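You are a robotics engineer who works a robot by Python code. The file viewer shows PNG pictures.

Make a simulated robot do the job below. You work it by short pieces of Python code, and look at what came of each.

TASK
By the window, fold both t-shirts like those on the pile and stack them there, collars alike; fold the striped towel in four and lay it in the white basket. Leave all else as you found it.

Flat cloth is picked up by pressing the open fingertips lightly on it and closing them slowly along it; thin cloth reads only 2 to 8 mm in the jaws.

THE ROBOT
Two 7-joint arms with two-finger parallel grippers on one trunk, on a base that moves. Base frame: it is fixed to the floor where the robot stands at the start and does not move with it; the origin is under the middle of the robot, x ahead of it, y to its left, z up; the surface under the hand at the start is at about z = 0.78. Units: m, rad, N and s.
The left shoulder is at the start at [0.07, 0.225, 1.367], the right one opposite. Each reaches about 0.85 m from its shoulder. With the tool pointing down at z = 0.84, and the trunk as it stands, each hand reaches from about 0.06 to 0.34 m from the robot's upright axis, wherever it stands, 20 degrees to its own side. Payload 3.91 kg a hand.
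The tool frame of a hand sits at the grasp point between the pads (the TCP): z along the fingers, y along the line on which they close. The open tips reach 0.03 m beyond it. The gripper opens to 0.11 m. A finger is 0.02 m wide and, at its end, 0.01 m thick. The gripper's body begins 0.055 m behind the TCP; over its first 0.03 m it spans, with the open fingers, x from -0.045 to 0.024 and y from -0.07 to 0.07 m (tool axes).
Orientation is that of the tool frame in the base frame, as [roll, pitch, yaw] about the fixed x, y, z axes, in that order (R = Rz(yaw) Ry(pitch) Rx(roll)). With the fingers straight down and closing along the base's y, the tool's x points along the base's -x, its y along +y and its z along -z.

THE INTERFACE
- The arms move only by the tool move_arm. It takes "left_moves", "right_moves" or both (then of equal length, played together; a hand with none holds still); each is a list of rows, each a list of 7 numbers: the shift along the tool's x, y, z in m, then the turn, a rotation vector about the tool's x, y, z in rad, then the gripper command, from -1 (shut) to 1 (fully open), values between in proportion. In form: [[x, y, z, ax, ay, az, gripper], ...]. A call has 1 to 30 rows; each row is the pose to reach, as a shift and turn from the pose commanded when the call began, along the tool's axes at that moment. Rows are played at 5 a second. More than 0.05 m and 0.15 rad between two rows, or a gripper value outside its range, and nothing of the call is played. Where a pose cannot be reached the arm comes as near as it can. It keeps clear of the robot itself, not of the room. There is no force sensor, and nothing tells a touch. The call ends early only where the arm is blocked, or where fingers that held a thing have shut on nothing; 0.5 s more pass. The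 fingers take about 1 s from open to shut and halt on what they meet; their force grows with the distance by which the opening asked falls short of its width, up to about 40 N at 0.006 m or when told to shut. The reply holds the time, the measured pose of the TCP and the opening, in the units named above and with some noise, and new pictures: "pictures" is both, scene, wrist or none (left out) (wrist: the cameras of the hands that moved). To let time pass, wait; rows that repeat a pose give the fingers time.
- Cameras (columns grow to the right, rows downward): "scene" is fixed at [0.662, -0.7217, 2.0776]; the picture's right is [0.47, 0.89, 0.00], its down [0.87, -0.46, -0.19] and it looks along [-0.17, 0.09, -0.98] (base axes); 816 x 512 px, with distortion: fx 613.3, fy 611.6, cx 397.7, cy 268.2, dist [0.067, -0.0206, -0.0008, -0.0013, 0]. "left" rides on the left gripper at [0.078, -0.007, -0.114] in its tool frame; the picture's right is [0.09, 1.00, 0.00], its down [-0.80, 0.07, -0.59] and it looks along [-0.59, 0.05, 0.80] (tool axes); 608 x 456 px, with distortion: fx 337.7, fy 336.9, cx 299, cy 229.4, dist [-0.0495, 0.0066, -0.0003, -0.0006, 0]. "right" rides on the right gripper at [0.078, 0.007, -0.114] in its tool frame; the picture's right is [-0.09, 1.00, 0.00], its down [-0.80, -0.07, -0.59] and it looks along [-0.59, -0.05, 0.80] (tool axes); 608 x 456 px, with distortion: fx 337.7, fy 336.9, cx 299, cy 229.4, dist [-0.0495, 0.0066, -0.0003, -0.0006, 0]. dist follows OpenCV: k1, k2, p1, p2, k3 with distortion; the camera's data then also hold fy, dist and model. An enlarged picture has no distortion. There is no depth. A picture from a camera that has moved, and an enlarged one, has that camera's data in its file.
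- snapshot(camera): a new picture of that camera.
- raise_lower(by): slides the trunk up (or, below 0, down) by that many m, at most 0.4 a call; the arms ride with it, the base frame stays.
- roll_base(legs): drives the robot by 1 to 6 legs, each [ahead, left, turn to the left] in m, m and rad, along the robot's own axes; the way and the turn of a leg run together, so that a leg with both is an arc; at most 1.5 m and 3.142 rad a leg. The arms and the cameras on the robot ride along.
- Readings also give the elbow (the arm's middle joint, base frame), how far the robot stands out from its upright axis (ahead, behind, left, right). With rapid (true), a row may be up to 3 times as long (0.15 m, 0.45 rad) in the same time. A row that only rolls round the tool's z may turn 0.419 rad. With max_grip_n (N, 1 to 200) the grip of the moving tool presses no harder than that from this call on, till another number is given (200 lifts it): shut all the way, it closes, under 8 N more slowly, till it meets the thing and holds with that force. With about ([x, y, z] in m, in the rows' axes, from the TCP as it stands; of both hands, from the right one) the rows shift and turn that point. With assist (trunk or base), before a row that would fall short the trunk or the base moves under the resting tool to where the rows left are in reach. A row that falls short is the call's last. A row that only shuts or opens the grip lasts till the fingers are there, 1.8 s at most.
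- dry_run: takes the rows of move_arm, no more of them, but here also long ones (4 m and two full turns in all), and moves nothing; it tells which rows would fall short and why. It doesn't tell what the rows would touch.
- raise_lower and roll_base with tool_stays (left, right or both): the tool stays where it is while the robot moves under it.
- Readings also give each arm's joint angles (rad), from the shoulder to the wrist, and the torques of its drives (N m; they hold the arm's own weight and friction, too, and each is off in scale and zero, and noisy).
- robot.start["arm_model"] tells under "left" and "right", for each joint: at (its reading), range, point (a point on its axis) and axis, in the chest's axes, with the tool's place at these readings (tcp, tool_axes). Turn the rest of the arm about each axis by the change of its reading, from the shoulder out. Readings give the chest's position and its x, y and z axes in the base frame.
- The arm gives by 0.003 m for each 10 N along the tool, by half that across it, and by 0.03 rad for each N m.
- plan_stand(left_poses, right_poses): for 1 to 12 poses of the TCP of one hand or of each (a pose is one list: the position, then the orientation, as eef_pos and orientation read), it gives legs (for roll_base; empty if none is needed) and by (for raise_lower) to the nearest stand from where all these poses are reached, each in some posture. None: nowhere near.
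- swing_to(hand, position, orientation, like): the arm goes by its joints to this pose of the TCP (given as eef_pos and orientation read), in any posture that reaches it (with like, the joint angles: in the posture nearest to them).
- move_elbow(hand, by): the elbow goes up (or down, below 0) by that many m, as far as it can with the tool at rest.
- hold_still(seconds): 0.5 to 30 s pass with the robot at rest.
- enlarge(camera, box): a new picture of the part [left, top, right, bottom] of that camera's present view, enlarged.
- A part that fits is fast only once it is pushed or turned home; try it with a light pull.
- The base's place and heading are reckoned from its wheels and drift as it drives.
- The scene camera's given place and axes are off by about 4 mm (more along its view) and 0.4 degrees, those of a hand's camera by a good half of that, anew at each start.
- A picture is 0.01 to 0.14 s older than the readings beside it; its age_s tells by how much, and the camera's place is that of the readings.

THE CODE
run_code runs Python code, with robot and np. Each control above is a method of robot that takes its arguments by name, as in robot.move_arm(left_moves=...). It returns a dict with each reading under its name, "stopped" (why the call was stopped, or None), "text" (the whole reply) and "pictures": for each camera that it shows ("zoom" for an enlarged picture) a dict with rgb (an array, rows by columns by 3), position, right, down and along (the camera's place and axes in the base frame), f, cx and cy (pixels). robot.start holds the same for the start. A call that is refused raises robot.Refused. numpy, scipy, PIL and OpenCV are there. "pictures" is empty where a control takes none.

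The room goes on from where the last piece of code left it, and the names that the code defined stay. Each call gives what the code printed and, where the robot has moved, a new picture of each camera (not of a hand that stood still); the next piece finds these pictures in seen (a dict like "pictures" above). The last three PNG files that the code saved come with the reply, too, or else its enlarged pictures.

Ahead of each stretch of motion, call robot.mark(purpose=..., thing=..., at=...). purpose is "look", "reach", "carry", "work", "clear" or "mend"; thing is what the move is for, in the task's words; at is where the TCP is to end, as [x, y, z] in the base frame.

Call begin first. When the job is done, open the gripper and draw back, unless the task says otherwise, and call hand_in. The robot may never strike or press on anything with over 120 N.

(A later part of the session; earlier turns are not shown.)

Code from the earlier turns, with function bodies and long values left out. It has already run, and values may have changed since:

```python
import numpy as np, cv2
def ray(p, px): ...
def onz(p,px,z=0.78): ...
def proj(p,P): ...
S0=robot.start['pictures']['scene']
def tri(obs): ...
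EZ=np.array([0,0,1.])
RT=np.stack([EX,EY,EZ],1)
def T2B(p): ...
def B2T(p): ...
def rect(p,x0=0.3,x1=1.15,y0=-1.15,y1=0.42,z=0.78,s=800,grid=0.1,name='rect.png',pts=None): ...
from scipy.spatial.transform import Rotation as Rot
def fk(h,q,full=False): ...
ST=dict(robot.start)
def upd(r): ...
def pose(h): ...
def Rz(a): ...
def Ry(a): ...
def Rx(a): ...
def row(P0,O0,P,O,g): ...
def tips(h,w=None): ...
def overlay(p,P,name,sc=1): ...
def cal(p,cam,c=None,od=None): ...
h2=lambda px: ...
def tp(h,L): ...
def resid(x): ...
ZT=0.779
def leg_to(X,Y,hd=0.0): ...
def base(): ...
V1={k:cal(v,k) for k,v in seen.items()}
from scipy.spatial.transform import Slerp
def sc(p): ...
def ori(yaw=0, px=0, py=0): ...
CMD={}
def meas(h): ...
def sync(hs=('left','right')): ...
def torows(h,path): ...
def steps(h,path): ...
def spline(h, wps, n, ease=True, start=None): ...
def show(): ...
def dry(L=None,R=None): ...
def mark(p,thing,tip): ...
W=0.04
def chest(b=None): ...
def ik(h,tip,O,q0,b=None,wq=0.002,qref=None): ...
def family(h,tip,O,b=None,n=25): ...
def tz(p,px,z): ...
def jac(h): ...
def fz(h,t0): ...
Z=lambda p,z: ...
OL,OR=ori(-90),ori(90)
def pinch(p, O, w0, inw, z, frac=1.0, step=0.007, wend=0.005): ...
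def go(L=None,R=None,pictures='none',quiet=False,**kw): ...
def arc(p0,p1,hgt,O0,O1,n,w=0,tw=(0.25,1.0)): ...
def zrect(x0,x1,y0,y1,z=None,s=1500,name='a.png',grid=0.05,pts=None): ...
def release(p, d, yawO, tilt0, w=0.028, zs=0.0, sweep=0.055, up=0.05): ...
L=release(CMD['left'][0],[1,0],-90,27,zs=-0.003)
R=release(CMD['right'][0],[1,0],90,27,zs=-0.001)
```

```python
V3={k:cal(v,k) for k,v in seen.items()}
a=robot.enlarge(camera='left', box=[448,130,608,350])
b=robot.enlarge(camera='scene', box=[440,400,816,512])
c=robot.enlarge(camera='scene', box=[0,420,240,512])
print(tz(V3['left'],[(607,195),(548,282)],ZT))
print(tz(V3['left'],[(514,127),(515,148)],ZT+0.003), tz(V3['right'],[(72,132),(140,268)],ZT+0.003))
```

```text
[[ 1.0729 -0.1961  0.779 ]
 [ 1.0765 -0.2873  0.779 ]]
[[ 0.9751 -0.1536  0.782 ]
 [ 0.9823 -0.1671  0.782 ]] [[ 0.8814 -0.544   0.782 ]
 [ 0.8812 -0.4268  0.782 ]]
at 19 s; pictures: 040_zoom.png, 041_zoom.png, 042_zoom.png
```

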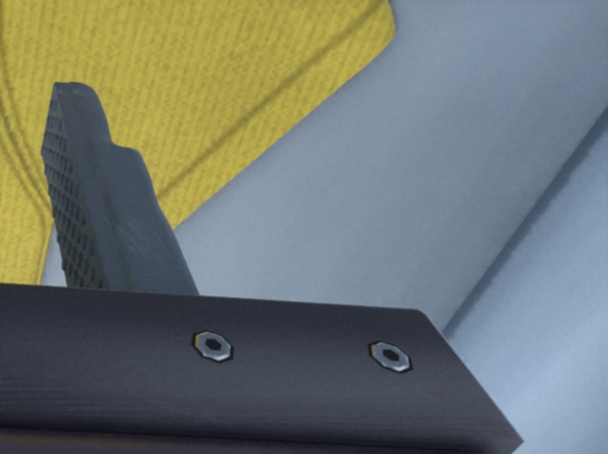

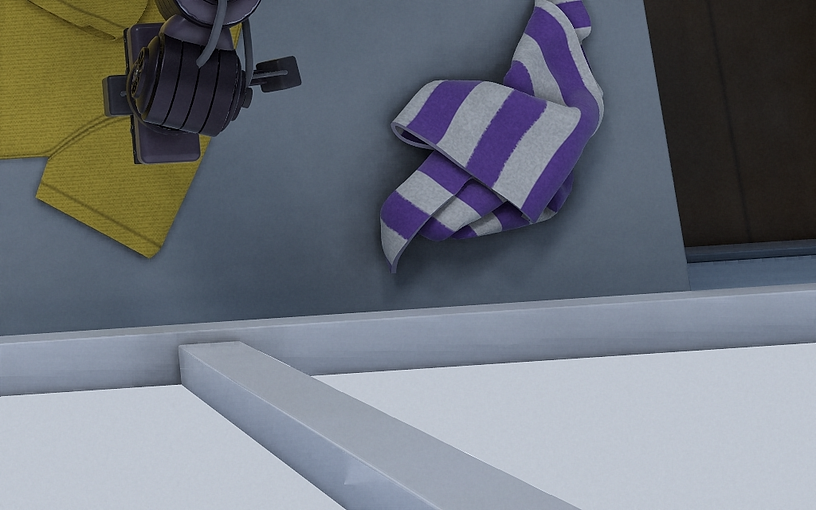

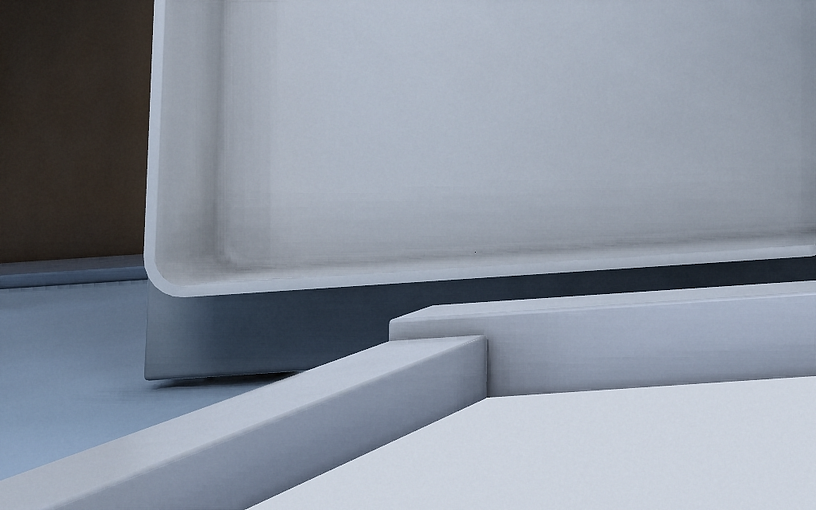

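```python
mark('reach','yellow t-shirt',[0.957,-0.163,0.81])
r=upd(robot.raise_lower(by=-0.14,tool_stays='both')); print(r['stopped'],base()); show(); sync()
pl=np.array([0.956,-0.164,0.812]); pr=np.array([0.861,-0.530,0.812])
L=spline('left',[(0.6,[0.925,-0.166,0.835],OL,W),(1,pl,OL,W)],6)
R=spline('right',[(0.6,[0.83,-0.531,0.835],OR,W),(1,pr,OR,W)],6)
if dry(L,R): go(L,R)
```

```text
None [ 0.2967 -0.3586  0.5367  1.2297]
left tip [ 0.8422 -0.1718  0.8453] err mm [ 0.2 -1.8  1.3] rot [-0.    -0.002 -0.   ] w 0.0395 q [0.372, -0.086, 0.009, 1.559, -0.232, -1.936, -1.335] tq [14.17, -1.59, -0.1, 6.43, -0.02, 0.0, -0.11] elb [ 0.5  -0.16  0.96]
right tip [ 0.7436 -0.5326  0.8445] err mm [ 0.6 -1.6  0.5] rot [-0.    -0.    -0.005] w 0.0405 q [1.323, 0.77, -1.548, 1.801, -1.461, -0.211, 1.025] tq [18.45, 0.54, 5.15, 1.26, 0.07, -0.1, -0.07] elb [ 0.59 -0.78  1.17]
left 6 max step [0.026 0.001]
right 6 max step [0.027 0.002]
every row is in reach
left tip [ 0.9571 -0.1635  0.8106] err mm [ 1.1  0.5 -1.4] rot [ 0.     0.001 -0.   ] w 0.0395 q [0.778, -0.03, -0.01, 0.867, -0.197, -1.642, -1.351] tq [20.6, -1.32, 0.31, 6.7, 0.06, 0.03, -0.08] elb [ 0.59 -0.14  1.03]
right tip [ 0.861  -0.5301  0.8118] err mm [ 0.  -0.1 -0.2] rot [-0.002 -0.004  0.006] w 0.0405 q [1.539, 0.468, -1.936, 1.255, -1.196, 0.08, 0.808] tq [24.29, 0.45, 4.84, -0.8, 0.07, -0.09, 0.01] elb [ 0.65 -0.7   1.21]
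at 23 s; pictures: scene, right, left
```

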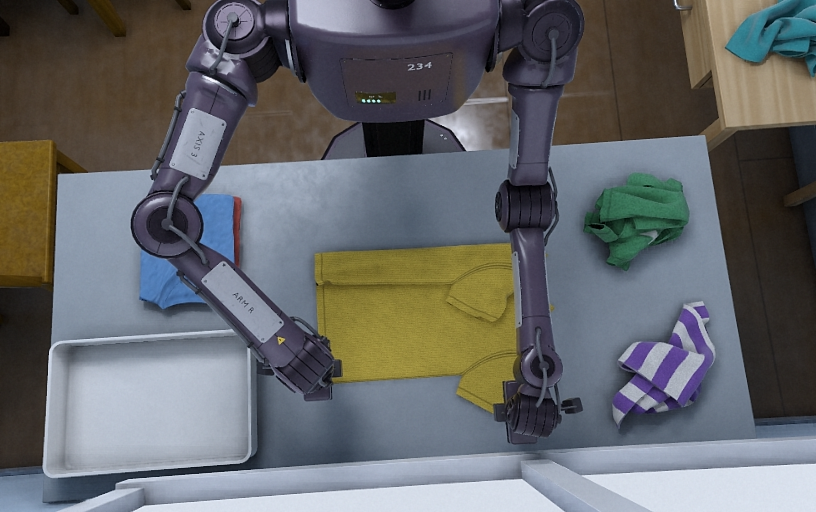

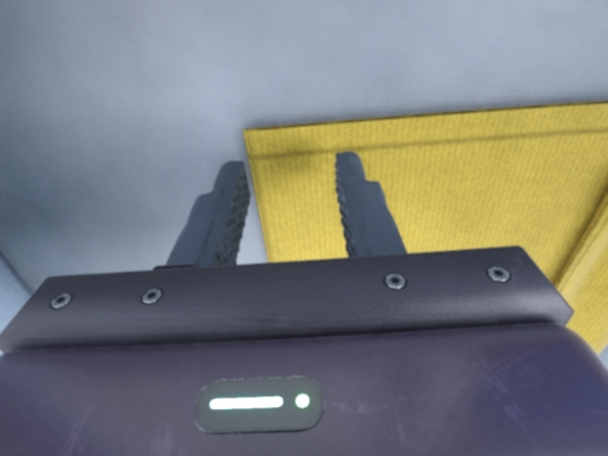

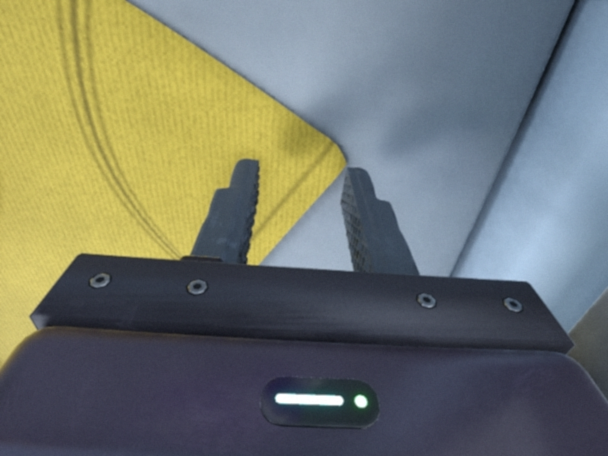

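```python
V={k:cal(v,k) for k,v in seen.items()}
print('hem',tz(V['right'],[(244,129),(268,260),(607,103)],ZT+0.003))
print('sleeve',tz(V['left'],[(347,165),(336,144),(260,263)],ZT+0.003))
print('edge',tz(V['left'],[(577,0),(450,275)],ZT))
```

```text
hem [[ 0.8842 -0.5437  0.782 ]
 [ 0.8842 -0.4523  0.782 ]
 [ 0.6964 -0.5436  0.782 ]]
sleeve [[ 0.9828 -0.166   0.782 ]
 [ 0.9748 -0.1545  0.782 ]
 [ 0.9367 -0.2435  0.782 ]]
edge [[ 1.071  -0.0782  0.779 ]
 [ 1.073  -0.246   0.779 ]]
at 23 s; pictures: none, as the robot has not moved
```

```python
pl=np.array([0.9585,-0.166,0]); pr=np.array([0.862,-0.530,0])
mark('reach','yellow t-shirt',Z(pl,ZT))
go([(Z(pl,z),OL,W) for z in (0.797,0.786,0.7815)],[(Z(pr,z),OR,W) for z in (0.797,0.786,0.7815)])
```

```text
left tip [ 0.9597 -0.1656  0.7828] err mm [1.2 0.4 1.3] rot [-0.    -0.002 -0.   ] w 0.0395 q [0.799, -0.024, -0.031, 0.754, -0.19, -1.546, -1.347] tq [18.33, -1.33, 0.59, 5.55, 0.03, -0.04, -0.17] elb [ 0.6  -0.14  1.03]
right tip [ 0.8617 -0.5295  0.7828] err mm [-0.3  0.5  1.3] rot [ 0.    -0.006  0.006] w 0.0403 q [1.48, 0.438, -1.95, 1.192, -1.145, 0.065, 0.785] tq [22.95, -0.06, 3.97, -0.97, -0.13, 0.14, -0.1] elb [ 0.65 -0.69  1.19]
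at 24 s; pictures: scene, right, left
```

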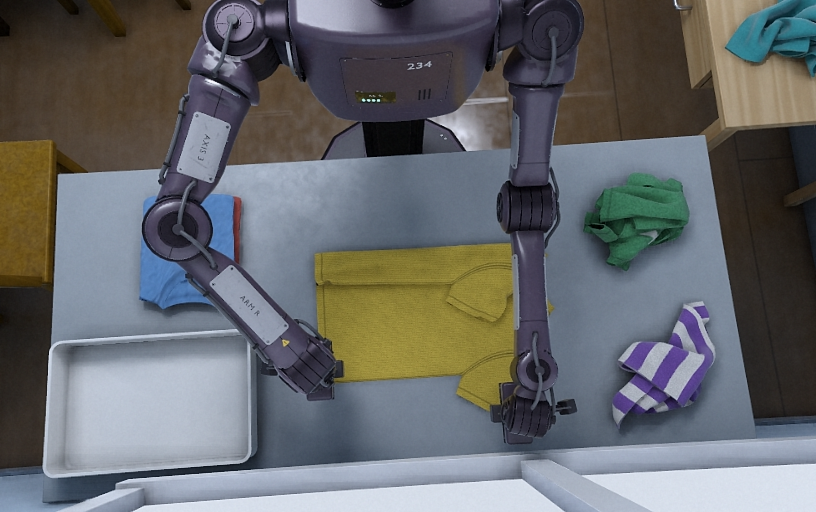

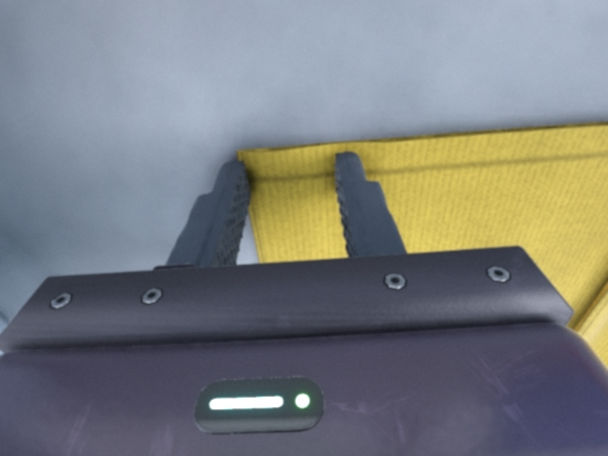

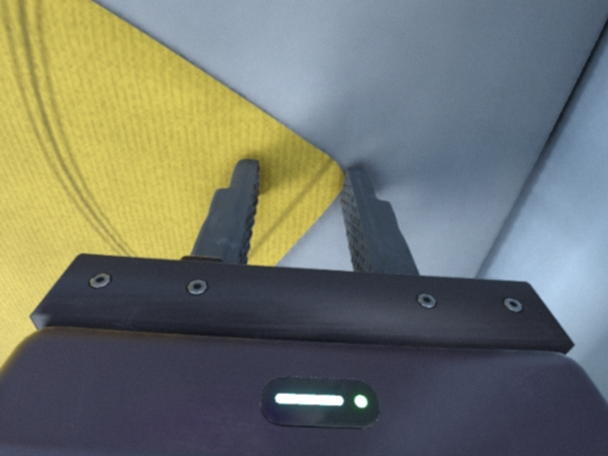

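```python
go(pinch(pl,OL,W,[-1,0],0.7808),pinch(pr,OR,W,[-1,0],0.7808))
if min(ST['left_grip_width'],ST['right_grip_width'])>0.002:
    L=arc(Z(CMD['left'][0],0.783),[0.671,-0.167,0.800],0.105,OL,ori(-90,px=27),18)
    R=arc(Z(CMD['right'][0],0.783),[0.761,-0.530,0.795],0.031,OR,ori(90,px=27),18)
    if dry(L,R):
        mark('work','yellow t-shirt',L[-1][0]); go(L,R)
        p=zrect(0.52,1.02,-0.62,0.02,s=1800)
```

```text
left tip [ 0.9427 -0.165   0.7827] err mm [1.7 1.  1.9] rot [ 0.004 -0.004  0.003] w 0.0045 q [0.712, -0.024, -0.026, 0.894, -0.204, -1.6, -1.332] tq [15.23, -1.61, 0.79, 5.22, -0.14, -0.39, -0.08] elb [ 0.58 -0.14  1.01]
right tip [ 0.8454 -0.5292  0.7822] err mm [0.9 0.8 1.4] rot [-0.002 -0.006  0.004] w 0.0045 q [1.478, 0.48, -1.939, 1.279, -1.148, 0.028, 0.822] tq [20.43, 0.73, 3.82, 0.24, -0.25, 0.14, 0.04] elb [ 0.64 -0.7   1.19]
left 18 max step [0.026 0.041]
right 18 max step [0.009 0.041]
every row is in reach
left tip [ 0.6709 -0.166   0.7994] err mm [-0.1  1.  -0.6] rot [-0.004 -0.001 -0.001] w 0.0045 q [-0.536, 0.443, -0.201, 2.311, -0.18, -1.236, -0.922] tq [1.08, 1.03, 2.79, 7.38, 0.3, 0.13, -0.18] elb [ 0.25 -0.01  0.98]
right tip [ 0.7611 -0.5296  0.7949] err mm [ 0.1  0.4 -0.1] rot [-0.003 -0.003  0.004] w 0.0043 q [1.452, 0.846, -2.044, 2.026, -0.822, -0.73, 0.984] tq [16.33, 0.58, 4.54, 1.9, 0.37, -0.28, -0.06] elb [ 0.58 -0.79  1.19]
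at 31 s; pictures: scene, right, left, a.png
```

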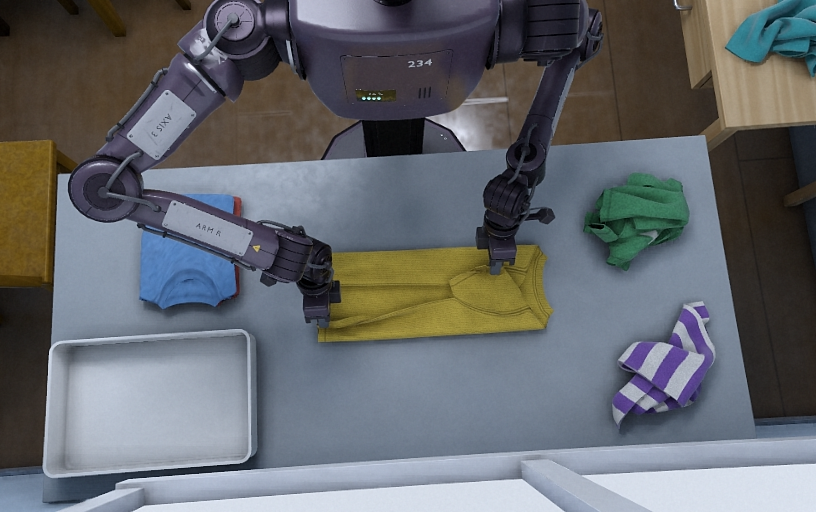

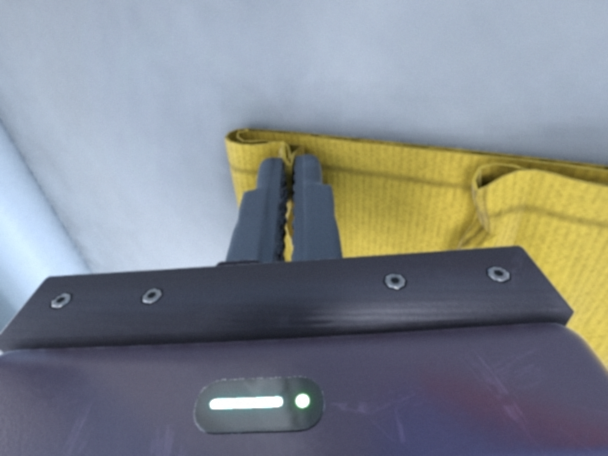

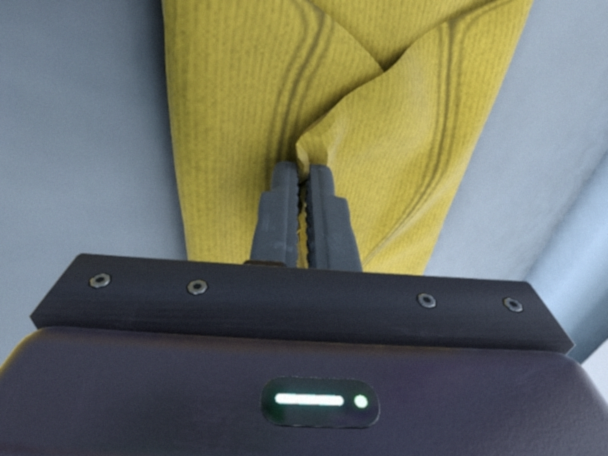

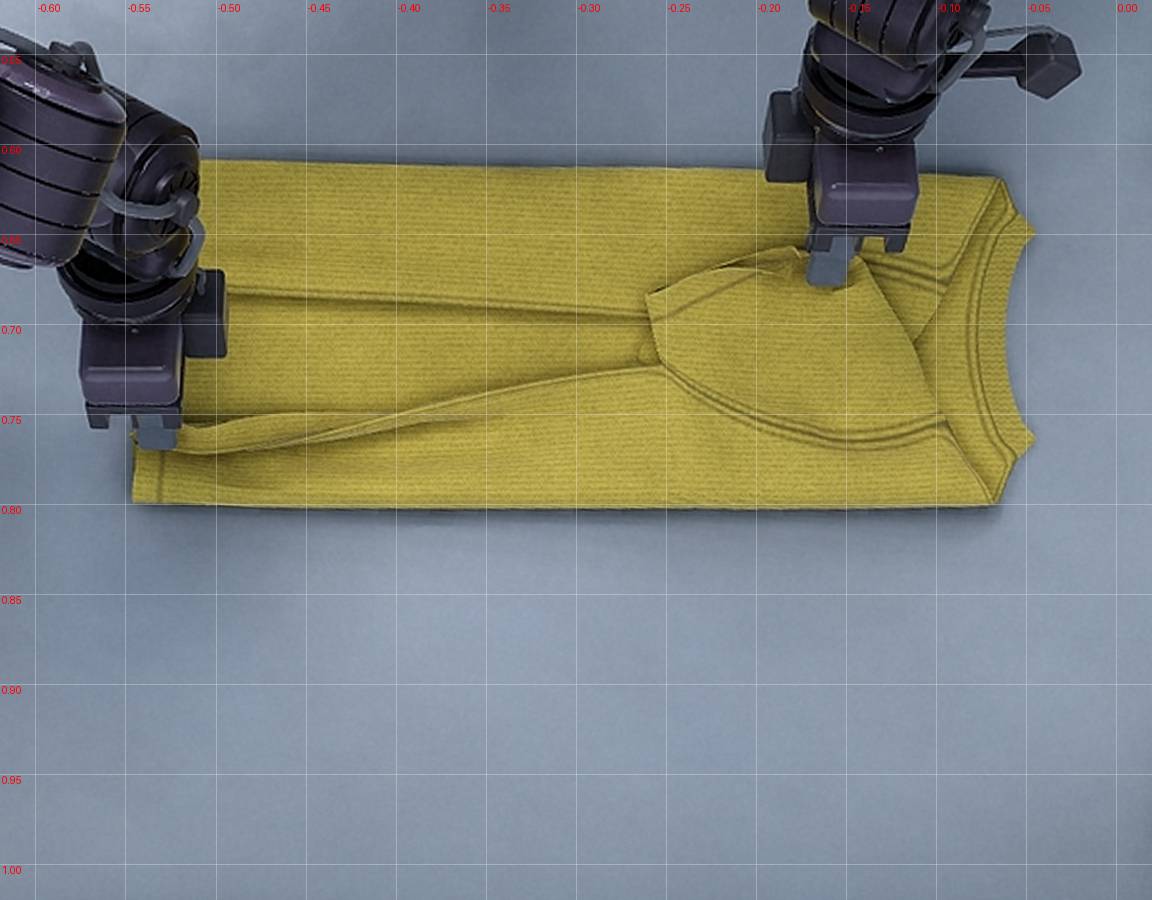

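```python
L=release(CMD['left'][0],[-1,0],-90,27,zs=-0.002,sweep=0.05);R=release(CMD['right'][0],[-1,0],90,27,zs=-0.002,sweep=0.042)
if dry(L,R):
    mark('clear','yellow t-shirt',L[-1][0]); go(L,R)
    p=zrect(0.52,0.9,-0.62,0.02,s=1800)
```

```text
left 9 max step [0.029 0.094]
right 9 max step [0.029 0.094]
every row is in reach
left tip [ 0.5769 -0.1662  0.847 ] err mm [ 0.9  0.8 -1. ] rot [ 0.003 -0.004 -0.004] w 0.0398 q [-0.541, -0.127, -0.023, 2.466, -0.353, -1.937, -1.297] tq [1.02, -2.5, -0.19, 6.54, -0.06, -0.11, -0.14] elb [ 0.23 -0.17  0.96]
right tip [ 0.6744 -0.5308  0.8419] err mm [ 0.4 -0.8 -1.1] rot [-0.     0.002  0.001] w 0.0405 q [1.592, 0.827, -1.923, 2.089, -1.269, -0.155, 1.239] tq [16.11, -0.08, 4.66, 0.91, -0.05, 0.1, -0.06] elb [ 0.59 -0.79  1.22]
at 33 s; pictures: scene, right, left, a.png
```

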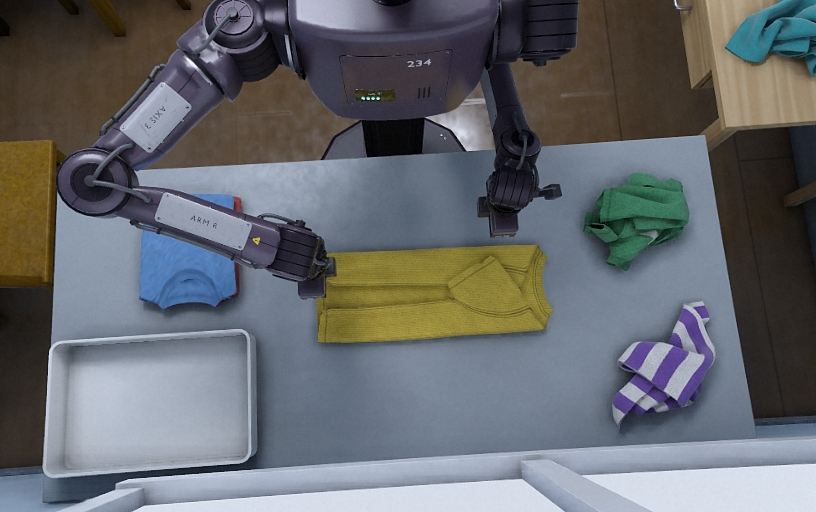

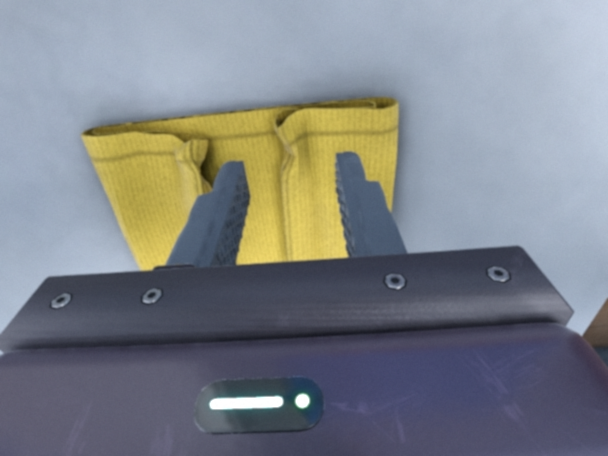

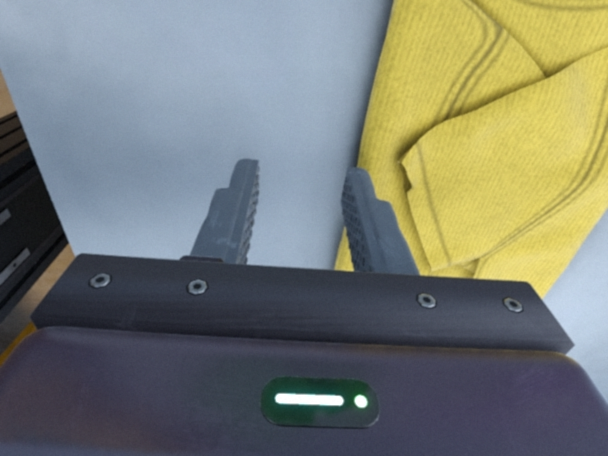

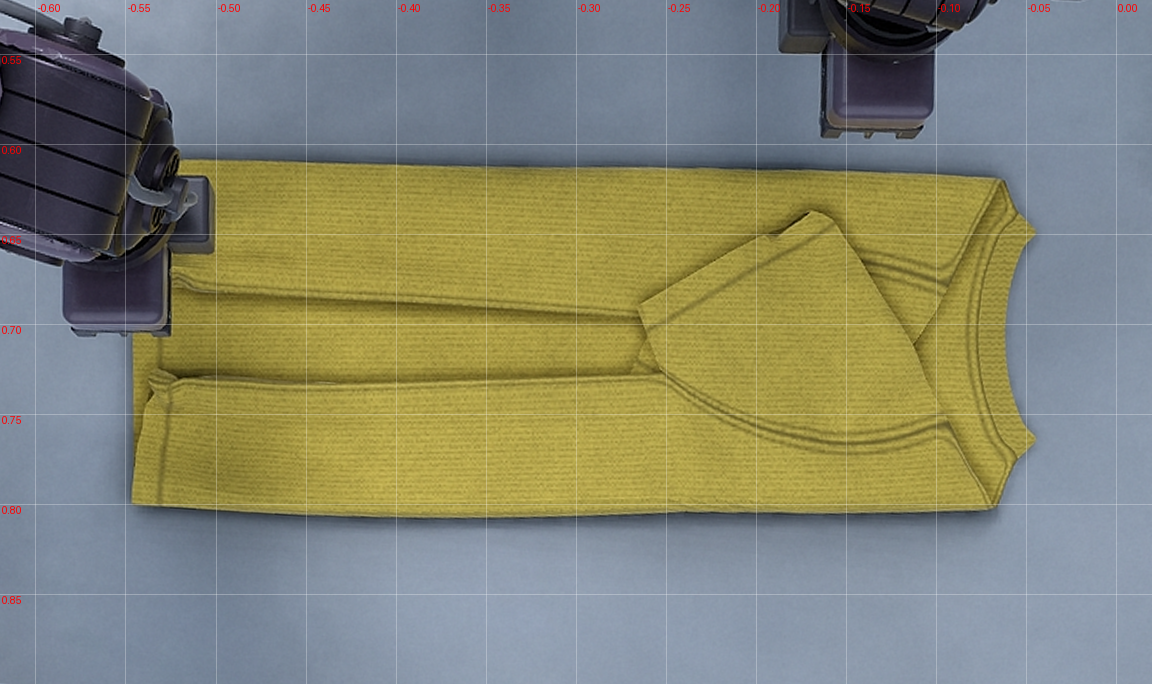

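```python
print('chair legs',B2T(onz(sc(S0),[(120,35),(185,9),(5,35)],0)))
X_,res=tri([(sc(S0),(249,336)),(V1['left'],(18,190))]); print('basket rim corner',B2T(X_),res)
def segd(p1,q1,p2,q2):
    a=np.linspace(0,1,12)[:,None]; A=p1+(q1-p1)*a; d=q2-p2
    t=np.clip((A-p2)@d/(d@d+1e-12),0,1)[:,None]; return np.linalg.norm(A-(p2+t*d),axis=1).min()
def caps(h,q,b=None):
    c,Rc=chest(b); P,O,pts,axs=fk(h,q,True); w=lambda p:c+Rc@p
    return [(w(pts[1]),w(pts[3]),0.055),(w(pts[3]),w(pts[4]),0.045),(w(pts[4]),w(pts[5]),0.048),(w(pts[5]-0.02*axs[5]),w(pts[5]+0.02*axs[5]),0.045),(w(pts[5]),w(P-0.1*O[:,2]),0.042),
            (w(P+O@[-0.005,-0.04,-0.08]),w(P+O@[-0.005,0.04,-0.08]),0.034),(w(P+O@[0.03,0,-0.125]),w(P+O@[0.083,0,-0.12]),0.022)]
def clear(ql,qr,b=None):
    A=caps('left',ql,b);B=caps('right',qr,b)
    return min(segd(a[0],a[1],c[0],c[1])-a[2]-c[2] for a in A for c in B)
QREF={'left':np.array([0.6,0.6,-1.1,1.5,-0.7,-0.9,-0.5]),'right':np.array([0.6,0.6,-1.1,1.5,-0.7,-0.9,0.5])}
def evalb(b,poses):
    out=[]
    for (tl,Ol,tr,Or) in poses:
        ql,el_,e1,m1=ik('left',tl,Ol,QREF['left'],b); qr,er_,e2,m2=ik('right',tr,Or,QREF['right'],b)
        out.append((max(el_,er_),m1,m2,clear(ql,qr,b),ql,qr))
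    return out
poses=[([0.783,-0.525,0.785],ori(-180),[0.627,-0.525,0.785],ori(0)),
       ([0.783,-0.30,0.93],ori(-180),[0.627,-0.30,0.93],ori(0)),
       ([0.783,-0.11,0.80],ori(-180,py=-20),[0.627,-0.11,0.80],ori(0,py=-20)),
       ([0.783,-0.085,0.79],ori(-180),[0.627,-0.085,0.79],ori(0))]
for hd in (0,-15,15):
  for Y in (-0.36,-0.3,-0.24,-0.18):
    o=evalb([0.30,Y,hd,1.23],poses); print(hd,Y,' | '.join('%.3f %.2f %.2f %.3f'%t[:4] for t in o))
```

```text
chair legs [[-0.4277 -1.3199  0.    ]
 [-0.5207 -1.0851  0.    ]
 [-0.445  -1.7258  0.    ]]
basket rim corner [ 0.7844 -0.6737  0.8462] [array([0.6, 0.4]), array([-1.6, -0.7])]
0 -0.36 0.013 0.00 0.21 0.040 | 0.055 0.00 0.00 0.068 | 0.074 0.11 0.00 0.088 | 0.044 0.00 0.00 0.068
0 -0.3 0.052 0.00 0.00 0.019 | 0.057 0.00 0.00 0.078 | 0.023 0.11 0.00 0.050 | 0.000 0.00 0.00 0.034
0 -0.24 0.093 0.00 0.09 0.029 | 0.056 0.00 0.00 0.086 | 0.010 0.11 0.00 0.032 | 0.000 0.00 0.15 0.037
0 -0.18 0.134 0.00 0.24 0.035 | 0.052 0.00 0.00 0.092 | 0.023 0.11 0.00 0.036 | 0.000 0.00 0.17 0.040
-15 -0.36 0.000 0.00 0.17 0.055 | 0.046 0.00 0.00 0.061 | 0.117 0.43 0.00 0.128 | 0.085 0.15 0.00 0.114
-15 -0.3 0.000 0.10 0.17 0.049 | 0.053 0.00 0.00 0.071 | 0.069 0.38 0.00 0.096 | 0.041 0.05 0.00 0.076
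-15 -0.24 0.018 0.00 0.00 0.024 | 0.056 0.00 0.00 0.081 | 0.022 0.31 0.00 0.056 | 0.000 0.00 0.00 0.040
-15 -0.18 0.063 0.00 0.00 0.023 | 0.057 0.00 0.00 0.088 | 0.005 0.25 0.00 0.038 | 0.000 0.00 0.14 0.043
15 -0.36 0.077 0.00 0.07 0.017 | 0.057 0.00 0.00 0.071 | 0.019 0.02 0.00 0.021 | 0.000 0.00 0.02 0.028
15 -0.3 0.116 0.00 0.24 0.024 | 0.053 0.00 0.00 0.078 | 0.013 0.04 0.00 0.024 | 0.000 0.00 0.17 0.032
15 -0.24 0.154 0.00 0.00 0.006 | 0.047 0.00 0.00 0.074 | 0.028 0.06 0.00 0.031 | 0.000 0.00 0.17 0.034
15 -0.18 0.194 0.00 0.00 0.023 | 0.048 0.00 0.00 0.049 | 0.034 0.08 0.00 0.037 | 0.000 0.00 0.16 0.036
at 33 s; pictures: none, as the robot has not moved
```

```python
poses=[([0.783,-0.525,0.785],ori(-180),[0.627,-0.525,0.785],ori(0)),
       ([0.783,-0.30,0.91],ori(-180),[0.627,-0.30,0.91],ori(0,px=5)),
       ([0.783,-0.115,0.80],ori(-180,py=-15),[0.627,-0.115,0.80],ori(0,py=-15)),
       ([0.783,-0.085,0.79],ori(-180),[0.627,-0.085,0.79],ori(0))]
for z in (1.30,1.36):
 for hd in (0,-12,-24):
  for Y in (-0.36,-0.3,-0.24,-0.18):
    o=evalb([0.30,Y,hd,z],poses); print(z,hd,Y,' | '.join('%.3f %.2f %.2f %.3f'%t[:4] for t in o))
```

```text
1.3 0 -0.36 0.010 0.00 0.41 0.032 | 0.000 0.00 0.08 0.062 | 0.058 0.24 0.00 0.073 | 0.042 0.16 0.00 0.059
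1.3 0 -0.3 0.052 0.00 0.12 0.004 | 0.000 0.00 0.08 0.065 | 0.010 0.23 0.00 0.038 | 0.000 0.12 0.01 0.031
1.3 0 -0.24 0.094 0.00 0.25 0.015 | 0.000 0.00 0.10 0.068 | 0.000 0.22 0.15 0.031 | 0.000 0.09 0.18 0.033
1.3 0 -0.18 0.138 0.00 0.38 0.029 | 0.000 0.00 0.13 0.071 | 0.000 0.22 0.15 0.033 | 0.000 0.07 0.31 0.035
1.3 -12 -0.36 0.000 0.22 0.37 0.043 | 0.000 0.00 0.10 0.065 | 0.092 0.41 0.00 0.112 | 0.076 0.27 0.00 0.098
1.3 -12 -0.3 0.000 0.01 0.00 0.029 | 0.000 0.00 0.09 0.069 | 0.046 0.37 0.00 0.071 | 0.031 0.20 0.00 0.060
1.3 -12 -0.24 0.039 0.00 0.05 0.012 | 0.000 0.00 0.09 0.071 | 0.000 0.33 0.00 0.034 | 0.000 0.14 0.05 0.035
1.3 -12 -0.18 0.084 0.00 0.12 0.024 | 0.000 0.00 0.10 0.074 | 0.000 0.29 0.18 0.035 | 0.000 0.09 0.20 0.038
1.3 -24 -0.36 0.000 0.10 0.36 0.049 | 0.000 0.00 0.13 0.067 | 0.119 0.73 0.00 0.137 | 0.102 0.52 0.00 0.133
1.3 -24 -0.3 0.000 0.22 0.36 0.047 | 0.000 0.00 0.10 0.069 | 0.075 0.64 0.00 0.106 | 0.060 0.40 0.00 0.095
1.3 -24 -0.24 0.000 0.10 0.00 0.027 | 0.000 0.00 0.10 0.072 | 0.032 0.55 0.00 0.067 | 0.019 0.29 0.00 0.058
1.3 -24 -0.18 0.027 0.00 0.01 0.017 | 0.000 0.00 0.09 0.074 | 0.000 0.45 0.04 0.037 | 0.000 0.19 0.08 0.040
1.36 0 -0.36 0.024 0.00 0.54 0.020 | 0.000 0.00 0.24 0.059 | 0.066 0.38 0.00 0.076 | 0.048 0.33 0.00 0.060
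1.36 0 -0.3 0.063 0.00 0.29 0.001 | 0.000 0.00 0.25 0.061 | 0.019 0.38 0.00 0.041 | 0.002 0.30 0.00 0.029
1.36 0 -0.24 0.105 0.00 0.39 0.019 | 0.000 0.00 0.28 0.063 | 0.000 0.38 0.13 0.030 | 0.000 0.27 0.17 0.031
1.36 0 -0.18 0.148 0.00 0.48 0.031 | 0.000 0.04 0.31 0.062 | 0.000 0.38 0.31 0.031 | 0.000 0.26 0.32 0.032
1.36 -12 -0.36 0.000 0.15 0.53 0.034 | 0.000 0.00 0.26 0.062 | 0.098 0.52 0.00 0.115 | 0.081 0.42 0.00 0.099
1.36 -12 -0.3 0.014 0.00 0.18 0.020 | 0.000 0.00 0.25 0.065 | 0.053 0.50 0.00 0.074 | 0.037 0.37 0.00 0.061
1.36 -12 -0.24 0.055 0.00 0.23 0.010 | 0.000 0.00 0.26 0.067 | 0.009 0.47 0.00 0.039 | 0.000 0.32 0.02 0.033
1.36 -12 -0.18 0.099 0.00 0.27 0.030 | 0.000 0.00 0.28 0.070 | 0.000 0.44 0.16 0.032 | 0.000 0.27 0.20 0.034
1.36 -24 -0.36 0.000 0.32 0.46 0.040 | 0.000 0.00 0.19 0.063 | 0.124 0.80 0.00 0.140 | 0.108 0.62 0.00 0.137
1.36 -24 -0.3 0.000 0.25 0.49 0.036 | 0.000 0.00 0.27 0.067 | 0.081 0.73 0.00 0.110 | 0.066 0.53 0.00 0.097
1.36 -24 -0.24 0.007 0.00 0.18 0.025 | 0.000 0.00 0.26 0.070 | 0.039 0.66 0.00 0.071 | 0.026 0.44 0.00 0.060
1.36 -24 -0.18 0.048 0.00 0.21 0.016 | 0.000 0.00 0.26 0.073 | 0.000 0.59 0.00 0.035 | 0.000 0.36 0.06 0.037
at 33 s; pictures: none, as the robot has not moved
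```

```python
for hd,Y0 in ((0,-0.44),(-12,-0.40),(-20,-0.36),(-28,-0.33)):
  for z in (1.32,):
    o=evalb([0.30,Y0,hd,z],[poses[0],([0.783,-0.435,0.875],ori(-180),[0.627,-0.435,0.875],ori(0))])+evalb([0.30,Y0+0.27,hd,z],poses[2:]+[([0.783,-0.12,0.90],ori(-180),[0.627,-0.12,0.90],ori(0))])
    print(z,hd,Y0,' | '.join('%.3f %.2f %.2f %.3f'%t[:4] for t in o))
    for t in o: print('    ',t[4].round(2),t[5].round(2))
```

```text
1.32 0 -0.44 0.000 0.18 0.44 0.036 | 0.000 0.00 0.17 0.044 | 0.000 0.28 0.20 0.032 | 0.000 0.13 0.34 0.034 | 0.000 0.00 0.10 0.044
     [ 0.87 -0.23 -1.06  0.57 -1.16 -0.87 -1.15] [-0.26  0.11 -0.4   1.85 -0.34 -1.56  0.76]
     [ 1.14  0.16 -1.43  1.19 -1.47 -0.41 -0.59] [-0.09  0.03 -0.69  1.93 -0.11 -1.84  0.79]
     [ 0.82  0.42 -1.17  1.24 -1.19 -0.42 -1.05] [ 0.18 -0.06 -0.99  1.44 -0.13 -1.8   1.1 ]
     [ 0.86  0.32 -1.21  1.13 -1.33 -0.64 -0.96] [ 0.05 -0.06 -0.84  1.51 -0.21 -1.59  1.04]
     [ 1.24  0.31 -1.51  1.36 -1.47 -0.3  -0.55] [ 0.   -0.04 -0.79  1.87 -0.09 -1.9   0.87]
1.32 -12 -0.4 0.000 0.21 0.43 0.041 | 0.000 0.00 0.17 0.049 | 0.000 0.32 0.23 0.035 | 0.000 0.12 0.30 0.038 | 0.000 0.00 0.11 0.049
     [ 0.87 -0.05 -1.1   0.74 -1.25 -0.79 -0.89] [-0.16  0.07 -0.45  1.75 -0.43 -1.58  0.67]
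     [ 1.13  0.35 -1.42  1.35 -1.47 -0.4  -0.41] [-0.06 -0.02 -0.72  1.86 -0.19 -1.84  0.69]
     [ 0.73  0.62 -1.11  1.42 -1.14 -0.44 -0.89] [ 0.2  -0.09 -1.06  1.4  -0.19 -1.78  1.03]
     [ 0.79  0.5  -1.16  1.31 -1.34 -0.63 -0.77] [ 0.07 -0.1  -0.89  1.47 -0.28 -1.58  0.97]
     [ 1.21  0.51 -1.48  1.53 -1.47 -0.31 -0.37] [ 0.01 -0.09 -0.83  1.82 -0.16 -1.9   0.77]
1.32 -20 -0.36 0.000 0.20 0.42 0.044 | 0.000 0.00 0.17 0.053 | 0.000 0.36 0.25 0.038 | 0.000 0.13 0.30 0.041 | 0.000 0.00 0.11 0.052
     [ 0.87  0.02 -1.07  0.77 -1.26 -0.78 -0.78] [-0.09  0.03 -0.44  1.68 -0.51 -1.59  0.6 ]
     [ 1.11  0.43 -1.4   1.4  -1.47 -0.4  -0.31] [-0.04 -0.05 -0.7   1.83 -0.24 -1.84  0.59]
     [ 0.67  0.7  -1.08  1.51 -1.1  -0.45 -0.78] [ 0.21 -0.08 -1.09  1.41 -0.25 -1.76  0.97]
     [ 0.75  0.58 -1.13  1.38 -1.34 -0.63 -0.65] [ 0.07 -0.1  -0.9   1.46 -0.34 -1.58  0.89]
     [ 1.19  0.59 -1.47  1.59 -1.47 -0.31 -0.26] [ 0.01 -0.11 -0.82  1.8  -0.2  -1.9   0.67]
1.32 -28 -0.33 0.000 0.18 0.39 0.047 | 0.000 0.00 0.17 0.054 | 0.000 0.41 0.27 0.040 | 0.000 0.14 0.27 0.044 | 0.000 0.00 0.11 0.053
     [ 0.86  0.13 -1.05  0.85 -1.29 -0.76 -0.67] [-0.   -0.01 -0.47  1.58 -0.57 -1.58  0.55]
     [ 1.09  0.54 -1.37  1.47 -1.47 -0.4  -0.22] [-0.01 -0.1  -0.71  1.77 -0.3  -1.84  0.52]
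     [ 0.61  0.81 -1.06  1.59 -1.05 -0.45 -0.69] [ 0.23 -0.11 -1.12  1.38 -0.3  -1.73  0.91]
     [ 0.7   0.69 -1.1   1.46 -1.32 -0.61 -0.54] [ 0.09 -0.13 -0.92  1.42 -0.39 -1.58  0.83]
     [ 1.16  0.71 -1.43  1.66 -1.47 -0.32 -0.17] [ 0.03 -0.15 -0.83  1.76 -0.26 -1.9   0.59]
at 33 s; pictures: none, as the robot has not moved
```

```python
mark('reach','yellow t-shirt',[0.783,-0.525,0.81])
r=upd(robot.raise_lower(by=0.09)); print(r['stopped'])
r=upd(robot.roll_base(legs=[leg_to(0.30,-0.36,-20)])); print(r['stopped'],base()); sync(); show()
W2=0.045
pl=np.array([0.781,-0.542+W2/2,0.82]); pr=np.array([0.629,-0.542+W2/2,0.82])
L=spline('left',[(0.6,[0.75,-0.44,0.88],ori(-152),W2),(1,pl,ori(-180),W2)],11)
R=spline('right',[(0.6,[0.61,-0.56,0.87],ori(28),W2),(1,pr,ori(0),W2)],11)
dry(L,R)
```

```text
None
None [  0.3052  -0.3603 -20.2044   1.3164]
left tip [ 0.6293 -0.2755  0.9367] err mm [0. 0. 0.] rot [0. 0. 0.] w 0.0398 q [-0.541, -0.127, -0.023, 2.466, -0.354, -1.937, -1.293] tq [0.49, -2.33, -0.57, 6.8, -0.05, 0.0, -0.12] elb [ 0.3  -0.16  1.05]
right tip [ 0.5946 -0.6506  0.9326] err mm [0. 0. 0.] rot [0. 0. 0.] w 0.0405 q [1.59, 0.827, -1.918, 2.091, -1.272, -0.154, 1.241] tq [16.6, 0.45, 4.53, 0.99, -0.11, 0.01, -0.03] elb [ 0.42 -0.86  1.31]
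left 11 max step [0.037 0.134]
right 11 max step [0.02  0.135]
left hand would fall short: row 11 (row 11: the arm would meet the robot's body; short by 0.014 m and 0.07 rad; another posture of the arm reaches the last pose; with assist the robot looks for a place from which the rows are in reach)
at 37 s; pictures: scene, right, left
```

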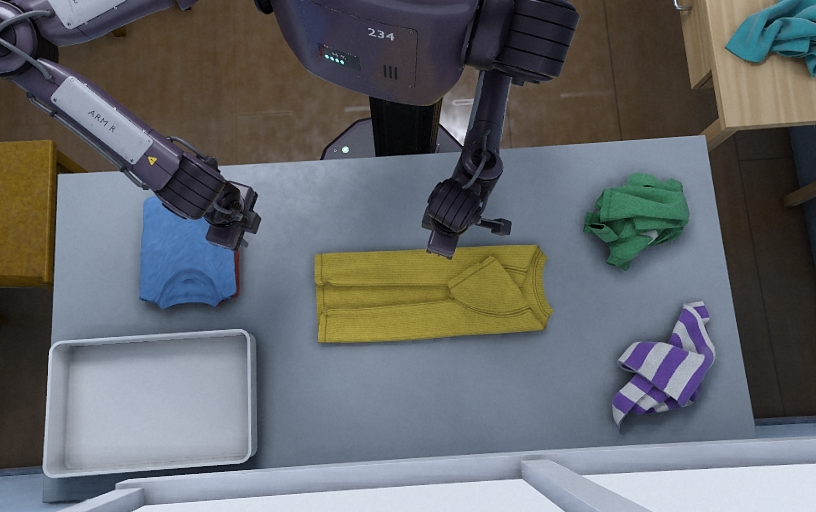

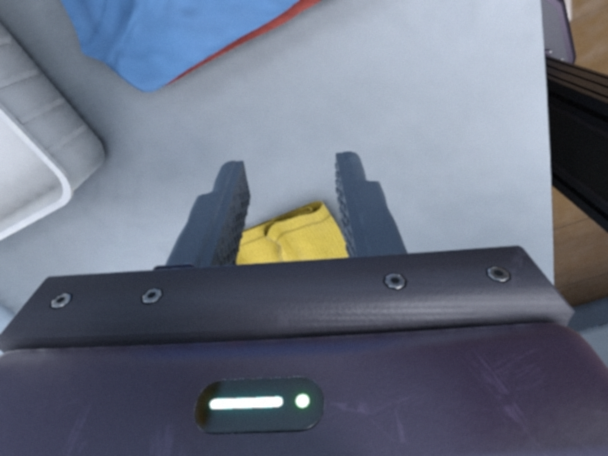

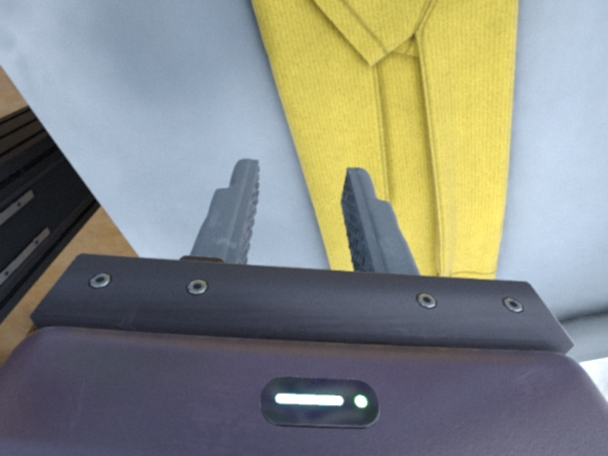

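```python
def swing_check(h,q1):
    q0=np.array(ST[h+'_joint angles']); c,Rc=chest(); o='right' if h=='left' else 'left'
    for u in np.linspace(0,1,7):
        q=q0+(q1-q0)*u; P,O,pts,_=fk(h,q,True); qo=np.array(ST[o+'_joint angles'])
        print((c+Rc@(P+0.03*O[:,2])).round(3),(Rc@O[:,2]).round(2),'elb',(c+Rc@pts[3]).round(2),'clr %.3f'%(clear(q,qo) if h=='left' else clear(qo,q)))
def swing(h,tip,O,like):
    Ob=RT@O; P=T2B(np.array(tip)-0.03*O[:,2])
    r=upd(robot.swing_to(hand=h,position=[float(v) for v in P],orientation=[float(v) for v in Rot.from_matrix(Ob).as_euler('xyz')],like=[float(v) for v in like]))
    print(r['stopped']); sync([h]); return r
tgt=np.array([0.775,-0.50,0.87])
q1,e_,el,m=ik('left',tgt,ori(-180),np.array([0.87,0.1,-1.1,1.1,-1.2,-0.8,-0.7])); print(q1,e_,el,m)
swing_check('left',q1)
```

```text
[ 1.1339  0.2265 -1.4164  1.2207 -1.4661 -0.4141 -0.2788] 3.6926741970907896e-05 [ 0.72   -0.2209  1.1939] 1.0640664571681668e-08
[ 0.631 -0.278  0.938] [ 0.01 -0.   -1.  ] elb [ 0.31 -0.16  1.05] clr 0.253
[ 0.7   -0.426  0.955] [ 0.25 -0.25 -0.94] elb [ 0.39 -0.18  1.02] clr 0.165
[ 0.705 -0.563  0.984] [ 0.31 -0.49 -0.82] elb [ 0.47 -0.19  1.02] clr 0.058
[ 0.669 -0.648  0.98 ] [ 0.2  -0.61 -0.77] elb [ 0.55 -0.21  1.03] clr -0.010
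[ 0.649 -0.661  0.934] [ 0.06 -0.55 -0.83] elb [ 0.62 -0.22  1.07] clr -0.043
[ 0.686 -0.605  0.879] [-0.   -0.32 -0.95] elb [ 0.68 -0.22  1.13] clr 0.016
[ 0.775 -0.5    0.87 ] [ 0. -0. -1.] elb [ 0.72 -0.22  1.19] clr 0.125
at 37 s; pictures: none, as the robot has not moved
```

```python
family('left',CMD['left'][0],CMD['left'][1],n=30)
r=upd(robot.move_elbow(hand='left',by=0.15)); print(r['stopped']); show()
dry(L,R)
```

```text
[-0.54 -0.23  0.04  2.46 -0.52 -1.95 -1.25] [ 0.3  -0.19  1.06] 0.05
   [-0.52  0.19 -0.21  2.47  0.15 -1.93 -1.45] [ 0.35 -0.08  1.05] 0.04
   [-0.29  0.62 -0.57  2.45  0.88 -1.99 -1.65] [0.46 0.   1.07] 0.02
   [ 1.27  1.02 -1.65  2.41 -1.47 -0.36  1.37] [0.69 0.   1.26] 0.0
   [ 1.27  1.02 -1.65  2.41 -1.47 -0.36  1.37] [0.69 0.   1.26] 0.0
   [ 1.27  1.02 -1.65  2.41 -1.47 -0.36  1.37] [0.69 0.   1.26] 0.0
   [ 1.27  1.02 -1.65  2.41 -1.47 -0.36  1.37] [0.69 0.   1.26] 0.0
   [ 1.27  1.02 -1.65  2.41 -1.47 -0.36  1.37] [0.69 0.   1.26] 0.0
   [-1.05  2.48  0.57  2.45 -0.83 -0.19  1.5 ] [ 0.72 -0.08  1.42] 0.06
   [-1.01  2.53  0.52  2.45 -0.78 -0.18  1.51] [ 0.71 -0.09  1.43] 0.04
None
left tip [ 0.6295 -0.2758  0.9366] err mm [ 0.2 -0.3 -0.1] rot [-0.001 -0.002 -0.   ] w 0.0398 q [-0.225, 0.675, -0.641, 2.443, 0.983, -2.002, -1.679] tq [2.88, 2.14, 3.46, 6.1, -0.08, -0.14, -0.18] elb [0.47 0.01 1.08]
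right tip [ 0.5945 -0.6508  0.9324] err mm [-0.1 -0.2 -0.2] rot [-0.002  0.001  0.   ] w 0.0405 q [1.59, 0.829, -1.92, 2.093, -1.272, -0.155, 1.241] tq [17.23, 0.61, 4.76, 1.3, -0.13, 0.08, 0.0] elb [ 0.42 -0.86  1.31]
left 11 max step [0.037 0.134]
right 11 max step [0.02  0.135]
left hand would fall short: row 11 (row 11: the arm would meet the robot's body; short by 0.013 m and 0.07 rad; another posture of the arm reaches the last pose; with assist the robot looks for a place from which the rows are in reach)
at 39 s; pictures: scene
```

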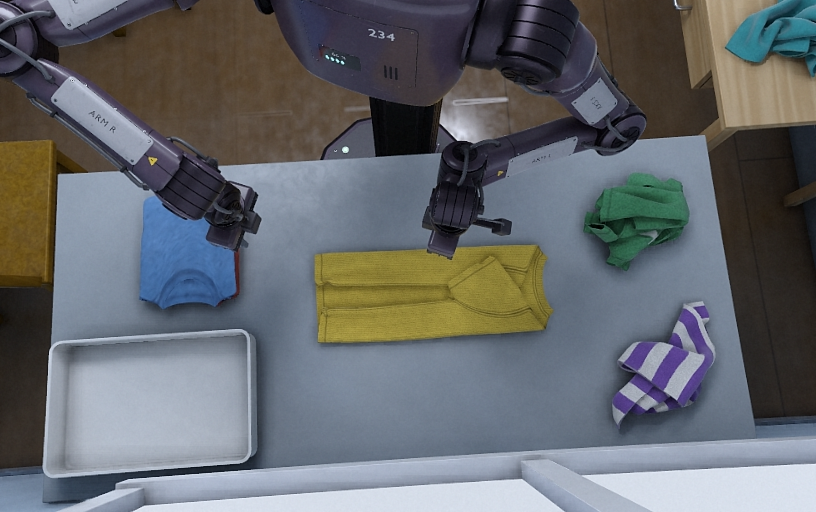

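```python
def dq(L=None,R=None):
    kw={}
    for h,p in (('left',L),('right',R)):
        if p is not None:
            if len(p)>30: p=[p[i] for i in np.linspace(0,len(p)-1,30).round().astype(int)]
            kw[h+'_moves']=torows(h,p)
    return robot.dry_run(**kw)['text']
print('left only',dq(L))
L2=spline('left',[(0.35,[0.66,-0.31,0.84],ori(-130),W2),(0.7,[0.75,-0.43,0.83],ori(-160),W2),(1,pl,ori(-180),W2)],14)
R2=spline('right',[(0.6,[0.61,-0.56,0.87],ori(28),W2),(1,pr,ori(0),W2)],14)
print('low',dq(L2),'|',dq(L2,R2))
L3=spline('left',[(0.35,[0.66,-0.31,0.84],ori(-130,px=10,py=-15),W2),(0.7,[0.75,-0.43,0.83],ori(-160,py=-10),W2),(1,pl,ori(-180),W2)],14)
print('lean',dq(L3),'|',dq(L3,R2))
family('left',pl,ori(-180),n=30)
```

```text
left only left hand would fall short: row 11 (row 11: the arm would meet the robot's body; short by 0.013 m and 0.07 rad; another posture of the arm reaches the last pose; with assist the robot looks for a place from which the rows are in reach)
low left hand would fall short: row 14 (row 14: the arm would meet the robot's body; short by 0.014 m and 0.052 rad; another posture of the arm reaches the last pose; with assist the robot looks for a place from which the rows are in reach) | left hand would fall short: row 14 (row 14: the arm would meet the robot's body; short by 0.014 m and 0.052 rad; another posture of the arm reaches the last pose; with assist the robot looks for a place from which the rows are in reach)
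lean left hand would fall short: row 5, 6, 7, 13, 14 (row 5: the arm would meet the robot's body; short by 0.014 m and 0.087 rad; another posture of the arm reaches the last pose; with assist the robot looks for a place from which the rows are in reach) | left hand would fall short: row 5, 6, 7, 13, 14 (row 5: the arm would meet the robot's body; short by 0.014 m and 0.087 rad; another posture of the arm reaches the last pose; with assist the robot looks for a place from which the rows are in reach)
   [ 0.46 -0.4  -0.37  0.96  1.4  -1.4   2.61] [ 0.54 -0.34  1.08] 0.0
   [ 0.46 -0.4  -0.37  0.96  1.4  -1.4   2.61] [ 0.54 -0.34  1.08] 0.0
   [ 0.33 -0.15 -0.34  1.25 -0.46 -1.62 -1.95] [ 0.54 -0.26  1.04] 0.25
   [ 1.64 -0.15 -2.57  1.23 -0.61  0.36  0.3 ] [ 0.71 -0.33  1.32] 0.0
   [ 0.79  0.04 -0.84  0.92 -1.46 -0.99 -0.7 ] [ 0.66 -0.25  1.11] 0.0
   [ 0.92  0.09 -1.13  0.95 -1.42 -0.72 -0.57] [ 0.68 -0.25  1.14] 0.05
   [ 0.98  0.11 -1.26  0.97 -1.39 -0.6  -0.51] [ 0.69 -0.25  1.16] 0.08
   [ 1.15  0.12 -1.59  1.02 -1.29 -0.31 -0.36] [ 0.71 -0.25  1.19] 0.18
at 39 s; pictures: scene
```

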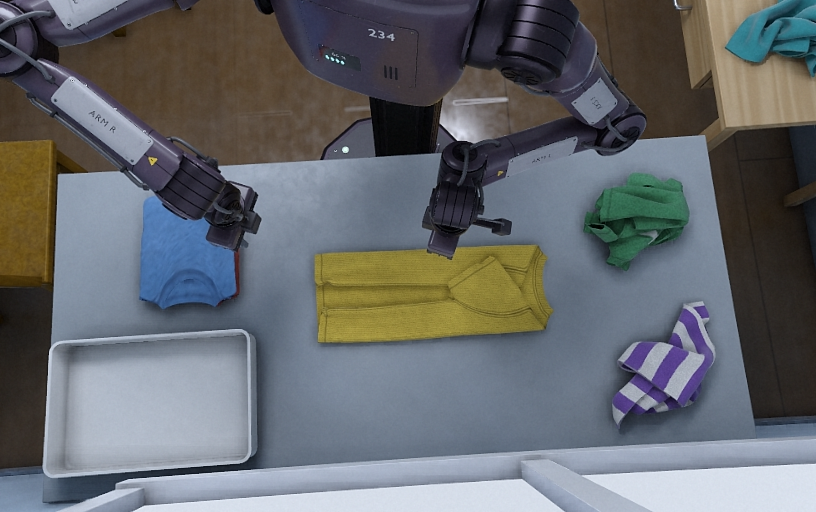

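```python
for tgt,O in (([0.77,-0.47,0.87],ori(-170,py=-10,px=5)),([0.76,-0.40,0.88],ori(-160,py=-12,px=8))):
    q1,e_,el,m=ik('left',tgt,O,np.array([0.95,0.25,-1.25,1.3,-1.2,-0.7,-0.4])); print(q1,e_,el,m)
    swing_check('left',q1)
```

```text
[ 0.8892  0.4794 -1.1776  1.5649 -1.3709 -0.6218 -0.2098] 1.1356834707326039e-05 [ 0.6967 -0.1338  1.1492] 0.09521149294062581
[ 0.63  -0.278  0.938] [ 0.01 -0.   -1.  ] elb [0.48 0.01 1.08] clr 0.250
[ 0.717 -0.321  0.933] [ 0.32  0.05 -0.95] elb [ 0.51 -0.02  1.07] clr 0.201
[ 0.777 -0.392  0.937] [ 0.54 -0.06 -0.84] elb [ 0.55 -0.04  1.07] clr 0.164
[ 0.802 -0.468  0.934] [ 0.59 -0.24 -0.77] elb [ 0.59 -0.07  1.07] clr 0.144
[ 0.796 -0.519  0.913] [ 0.49 -0.38 -0.79] elb [ 0.63 -0.09  1.09] clr 0.122
[ 0.78  -0.521  0.884] [ 0.29 -0.37 -0.88] elb [ 0.67 -0.11  1.12] clr 0.122
[ 0.77 -0.47  0.87] [ 0.09 -0.17 -0.98] elb [ 0.7  -0.13  1.15] clr 0.154
[ 0.7917  0.7522 -1.1338  1.8539 -1.2998 -0.6237 -0.0641] 1.9774311412938856e-05 [ 0.6762 -0.0519  1.1595] 0.16632178439315148
[ 0.63  -0.278  0.938] [ 0.01 -0.   -1.  ] elb [0.48 0.01 1.08] clr 0.250
[ 0.715 -0.312  0.943] [ 0.34  0.05 -0.94] elb [ 0.51 -0.    1.08] clr 0.210
[ 0.773 -0.371  0.956] [ 0.57 -0.06 -0.82] elb [ 0.55 -0.02  1.08] clr 0.183
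[ 0.795 -0.433  0.956] [ 0.63 -0.24 -0.74] elb [ 0.59 -0.03  1.09] clr 0.172
[ 0.79  -0.469  0.936] [ 0.53 -0.38 -0.76] elb [ 0.62 -0.04  1.11] clr 0.159
[ 0.774 -0.46   0.902] [ 0.35 -0.38 -0.86] elb [ 0.65 -0.05  1.13] clr 0.168
[ 0.76 -0.4   0.88] [ 0.14 -0.21 -0.97] elb [ 0.68 -0.05  1.16] clr 0.210
at 39 s; pictures: none, as the robot has not moved
```

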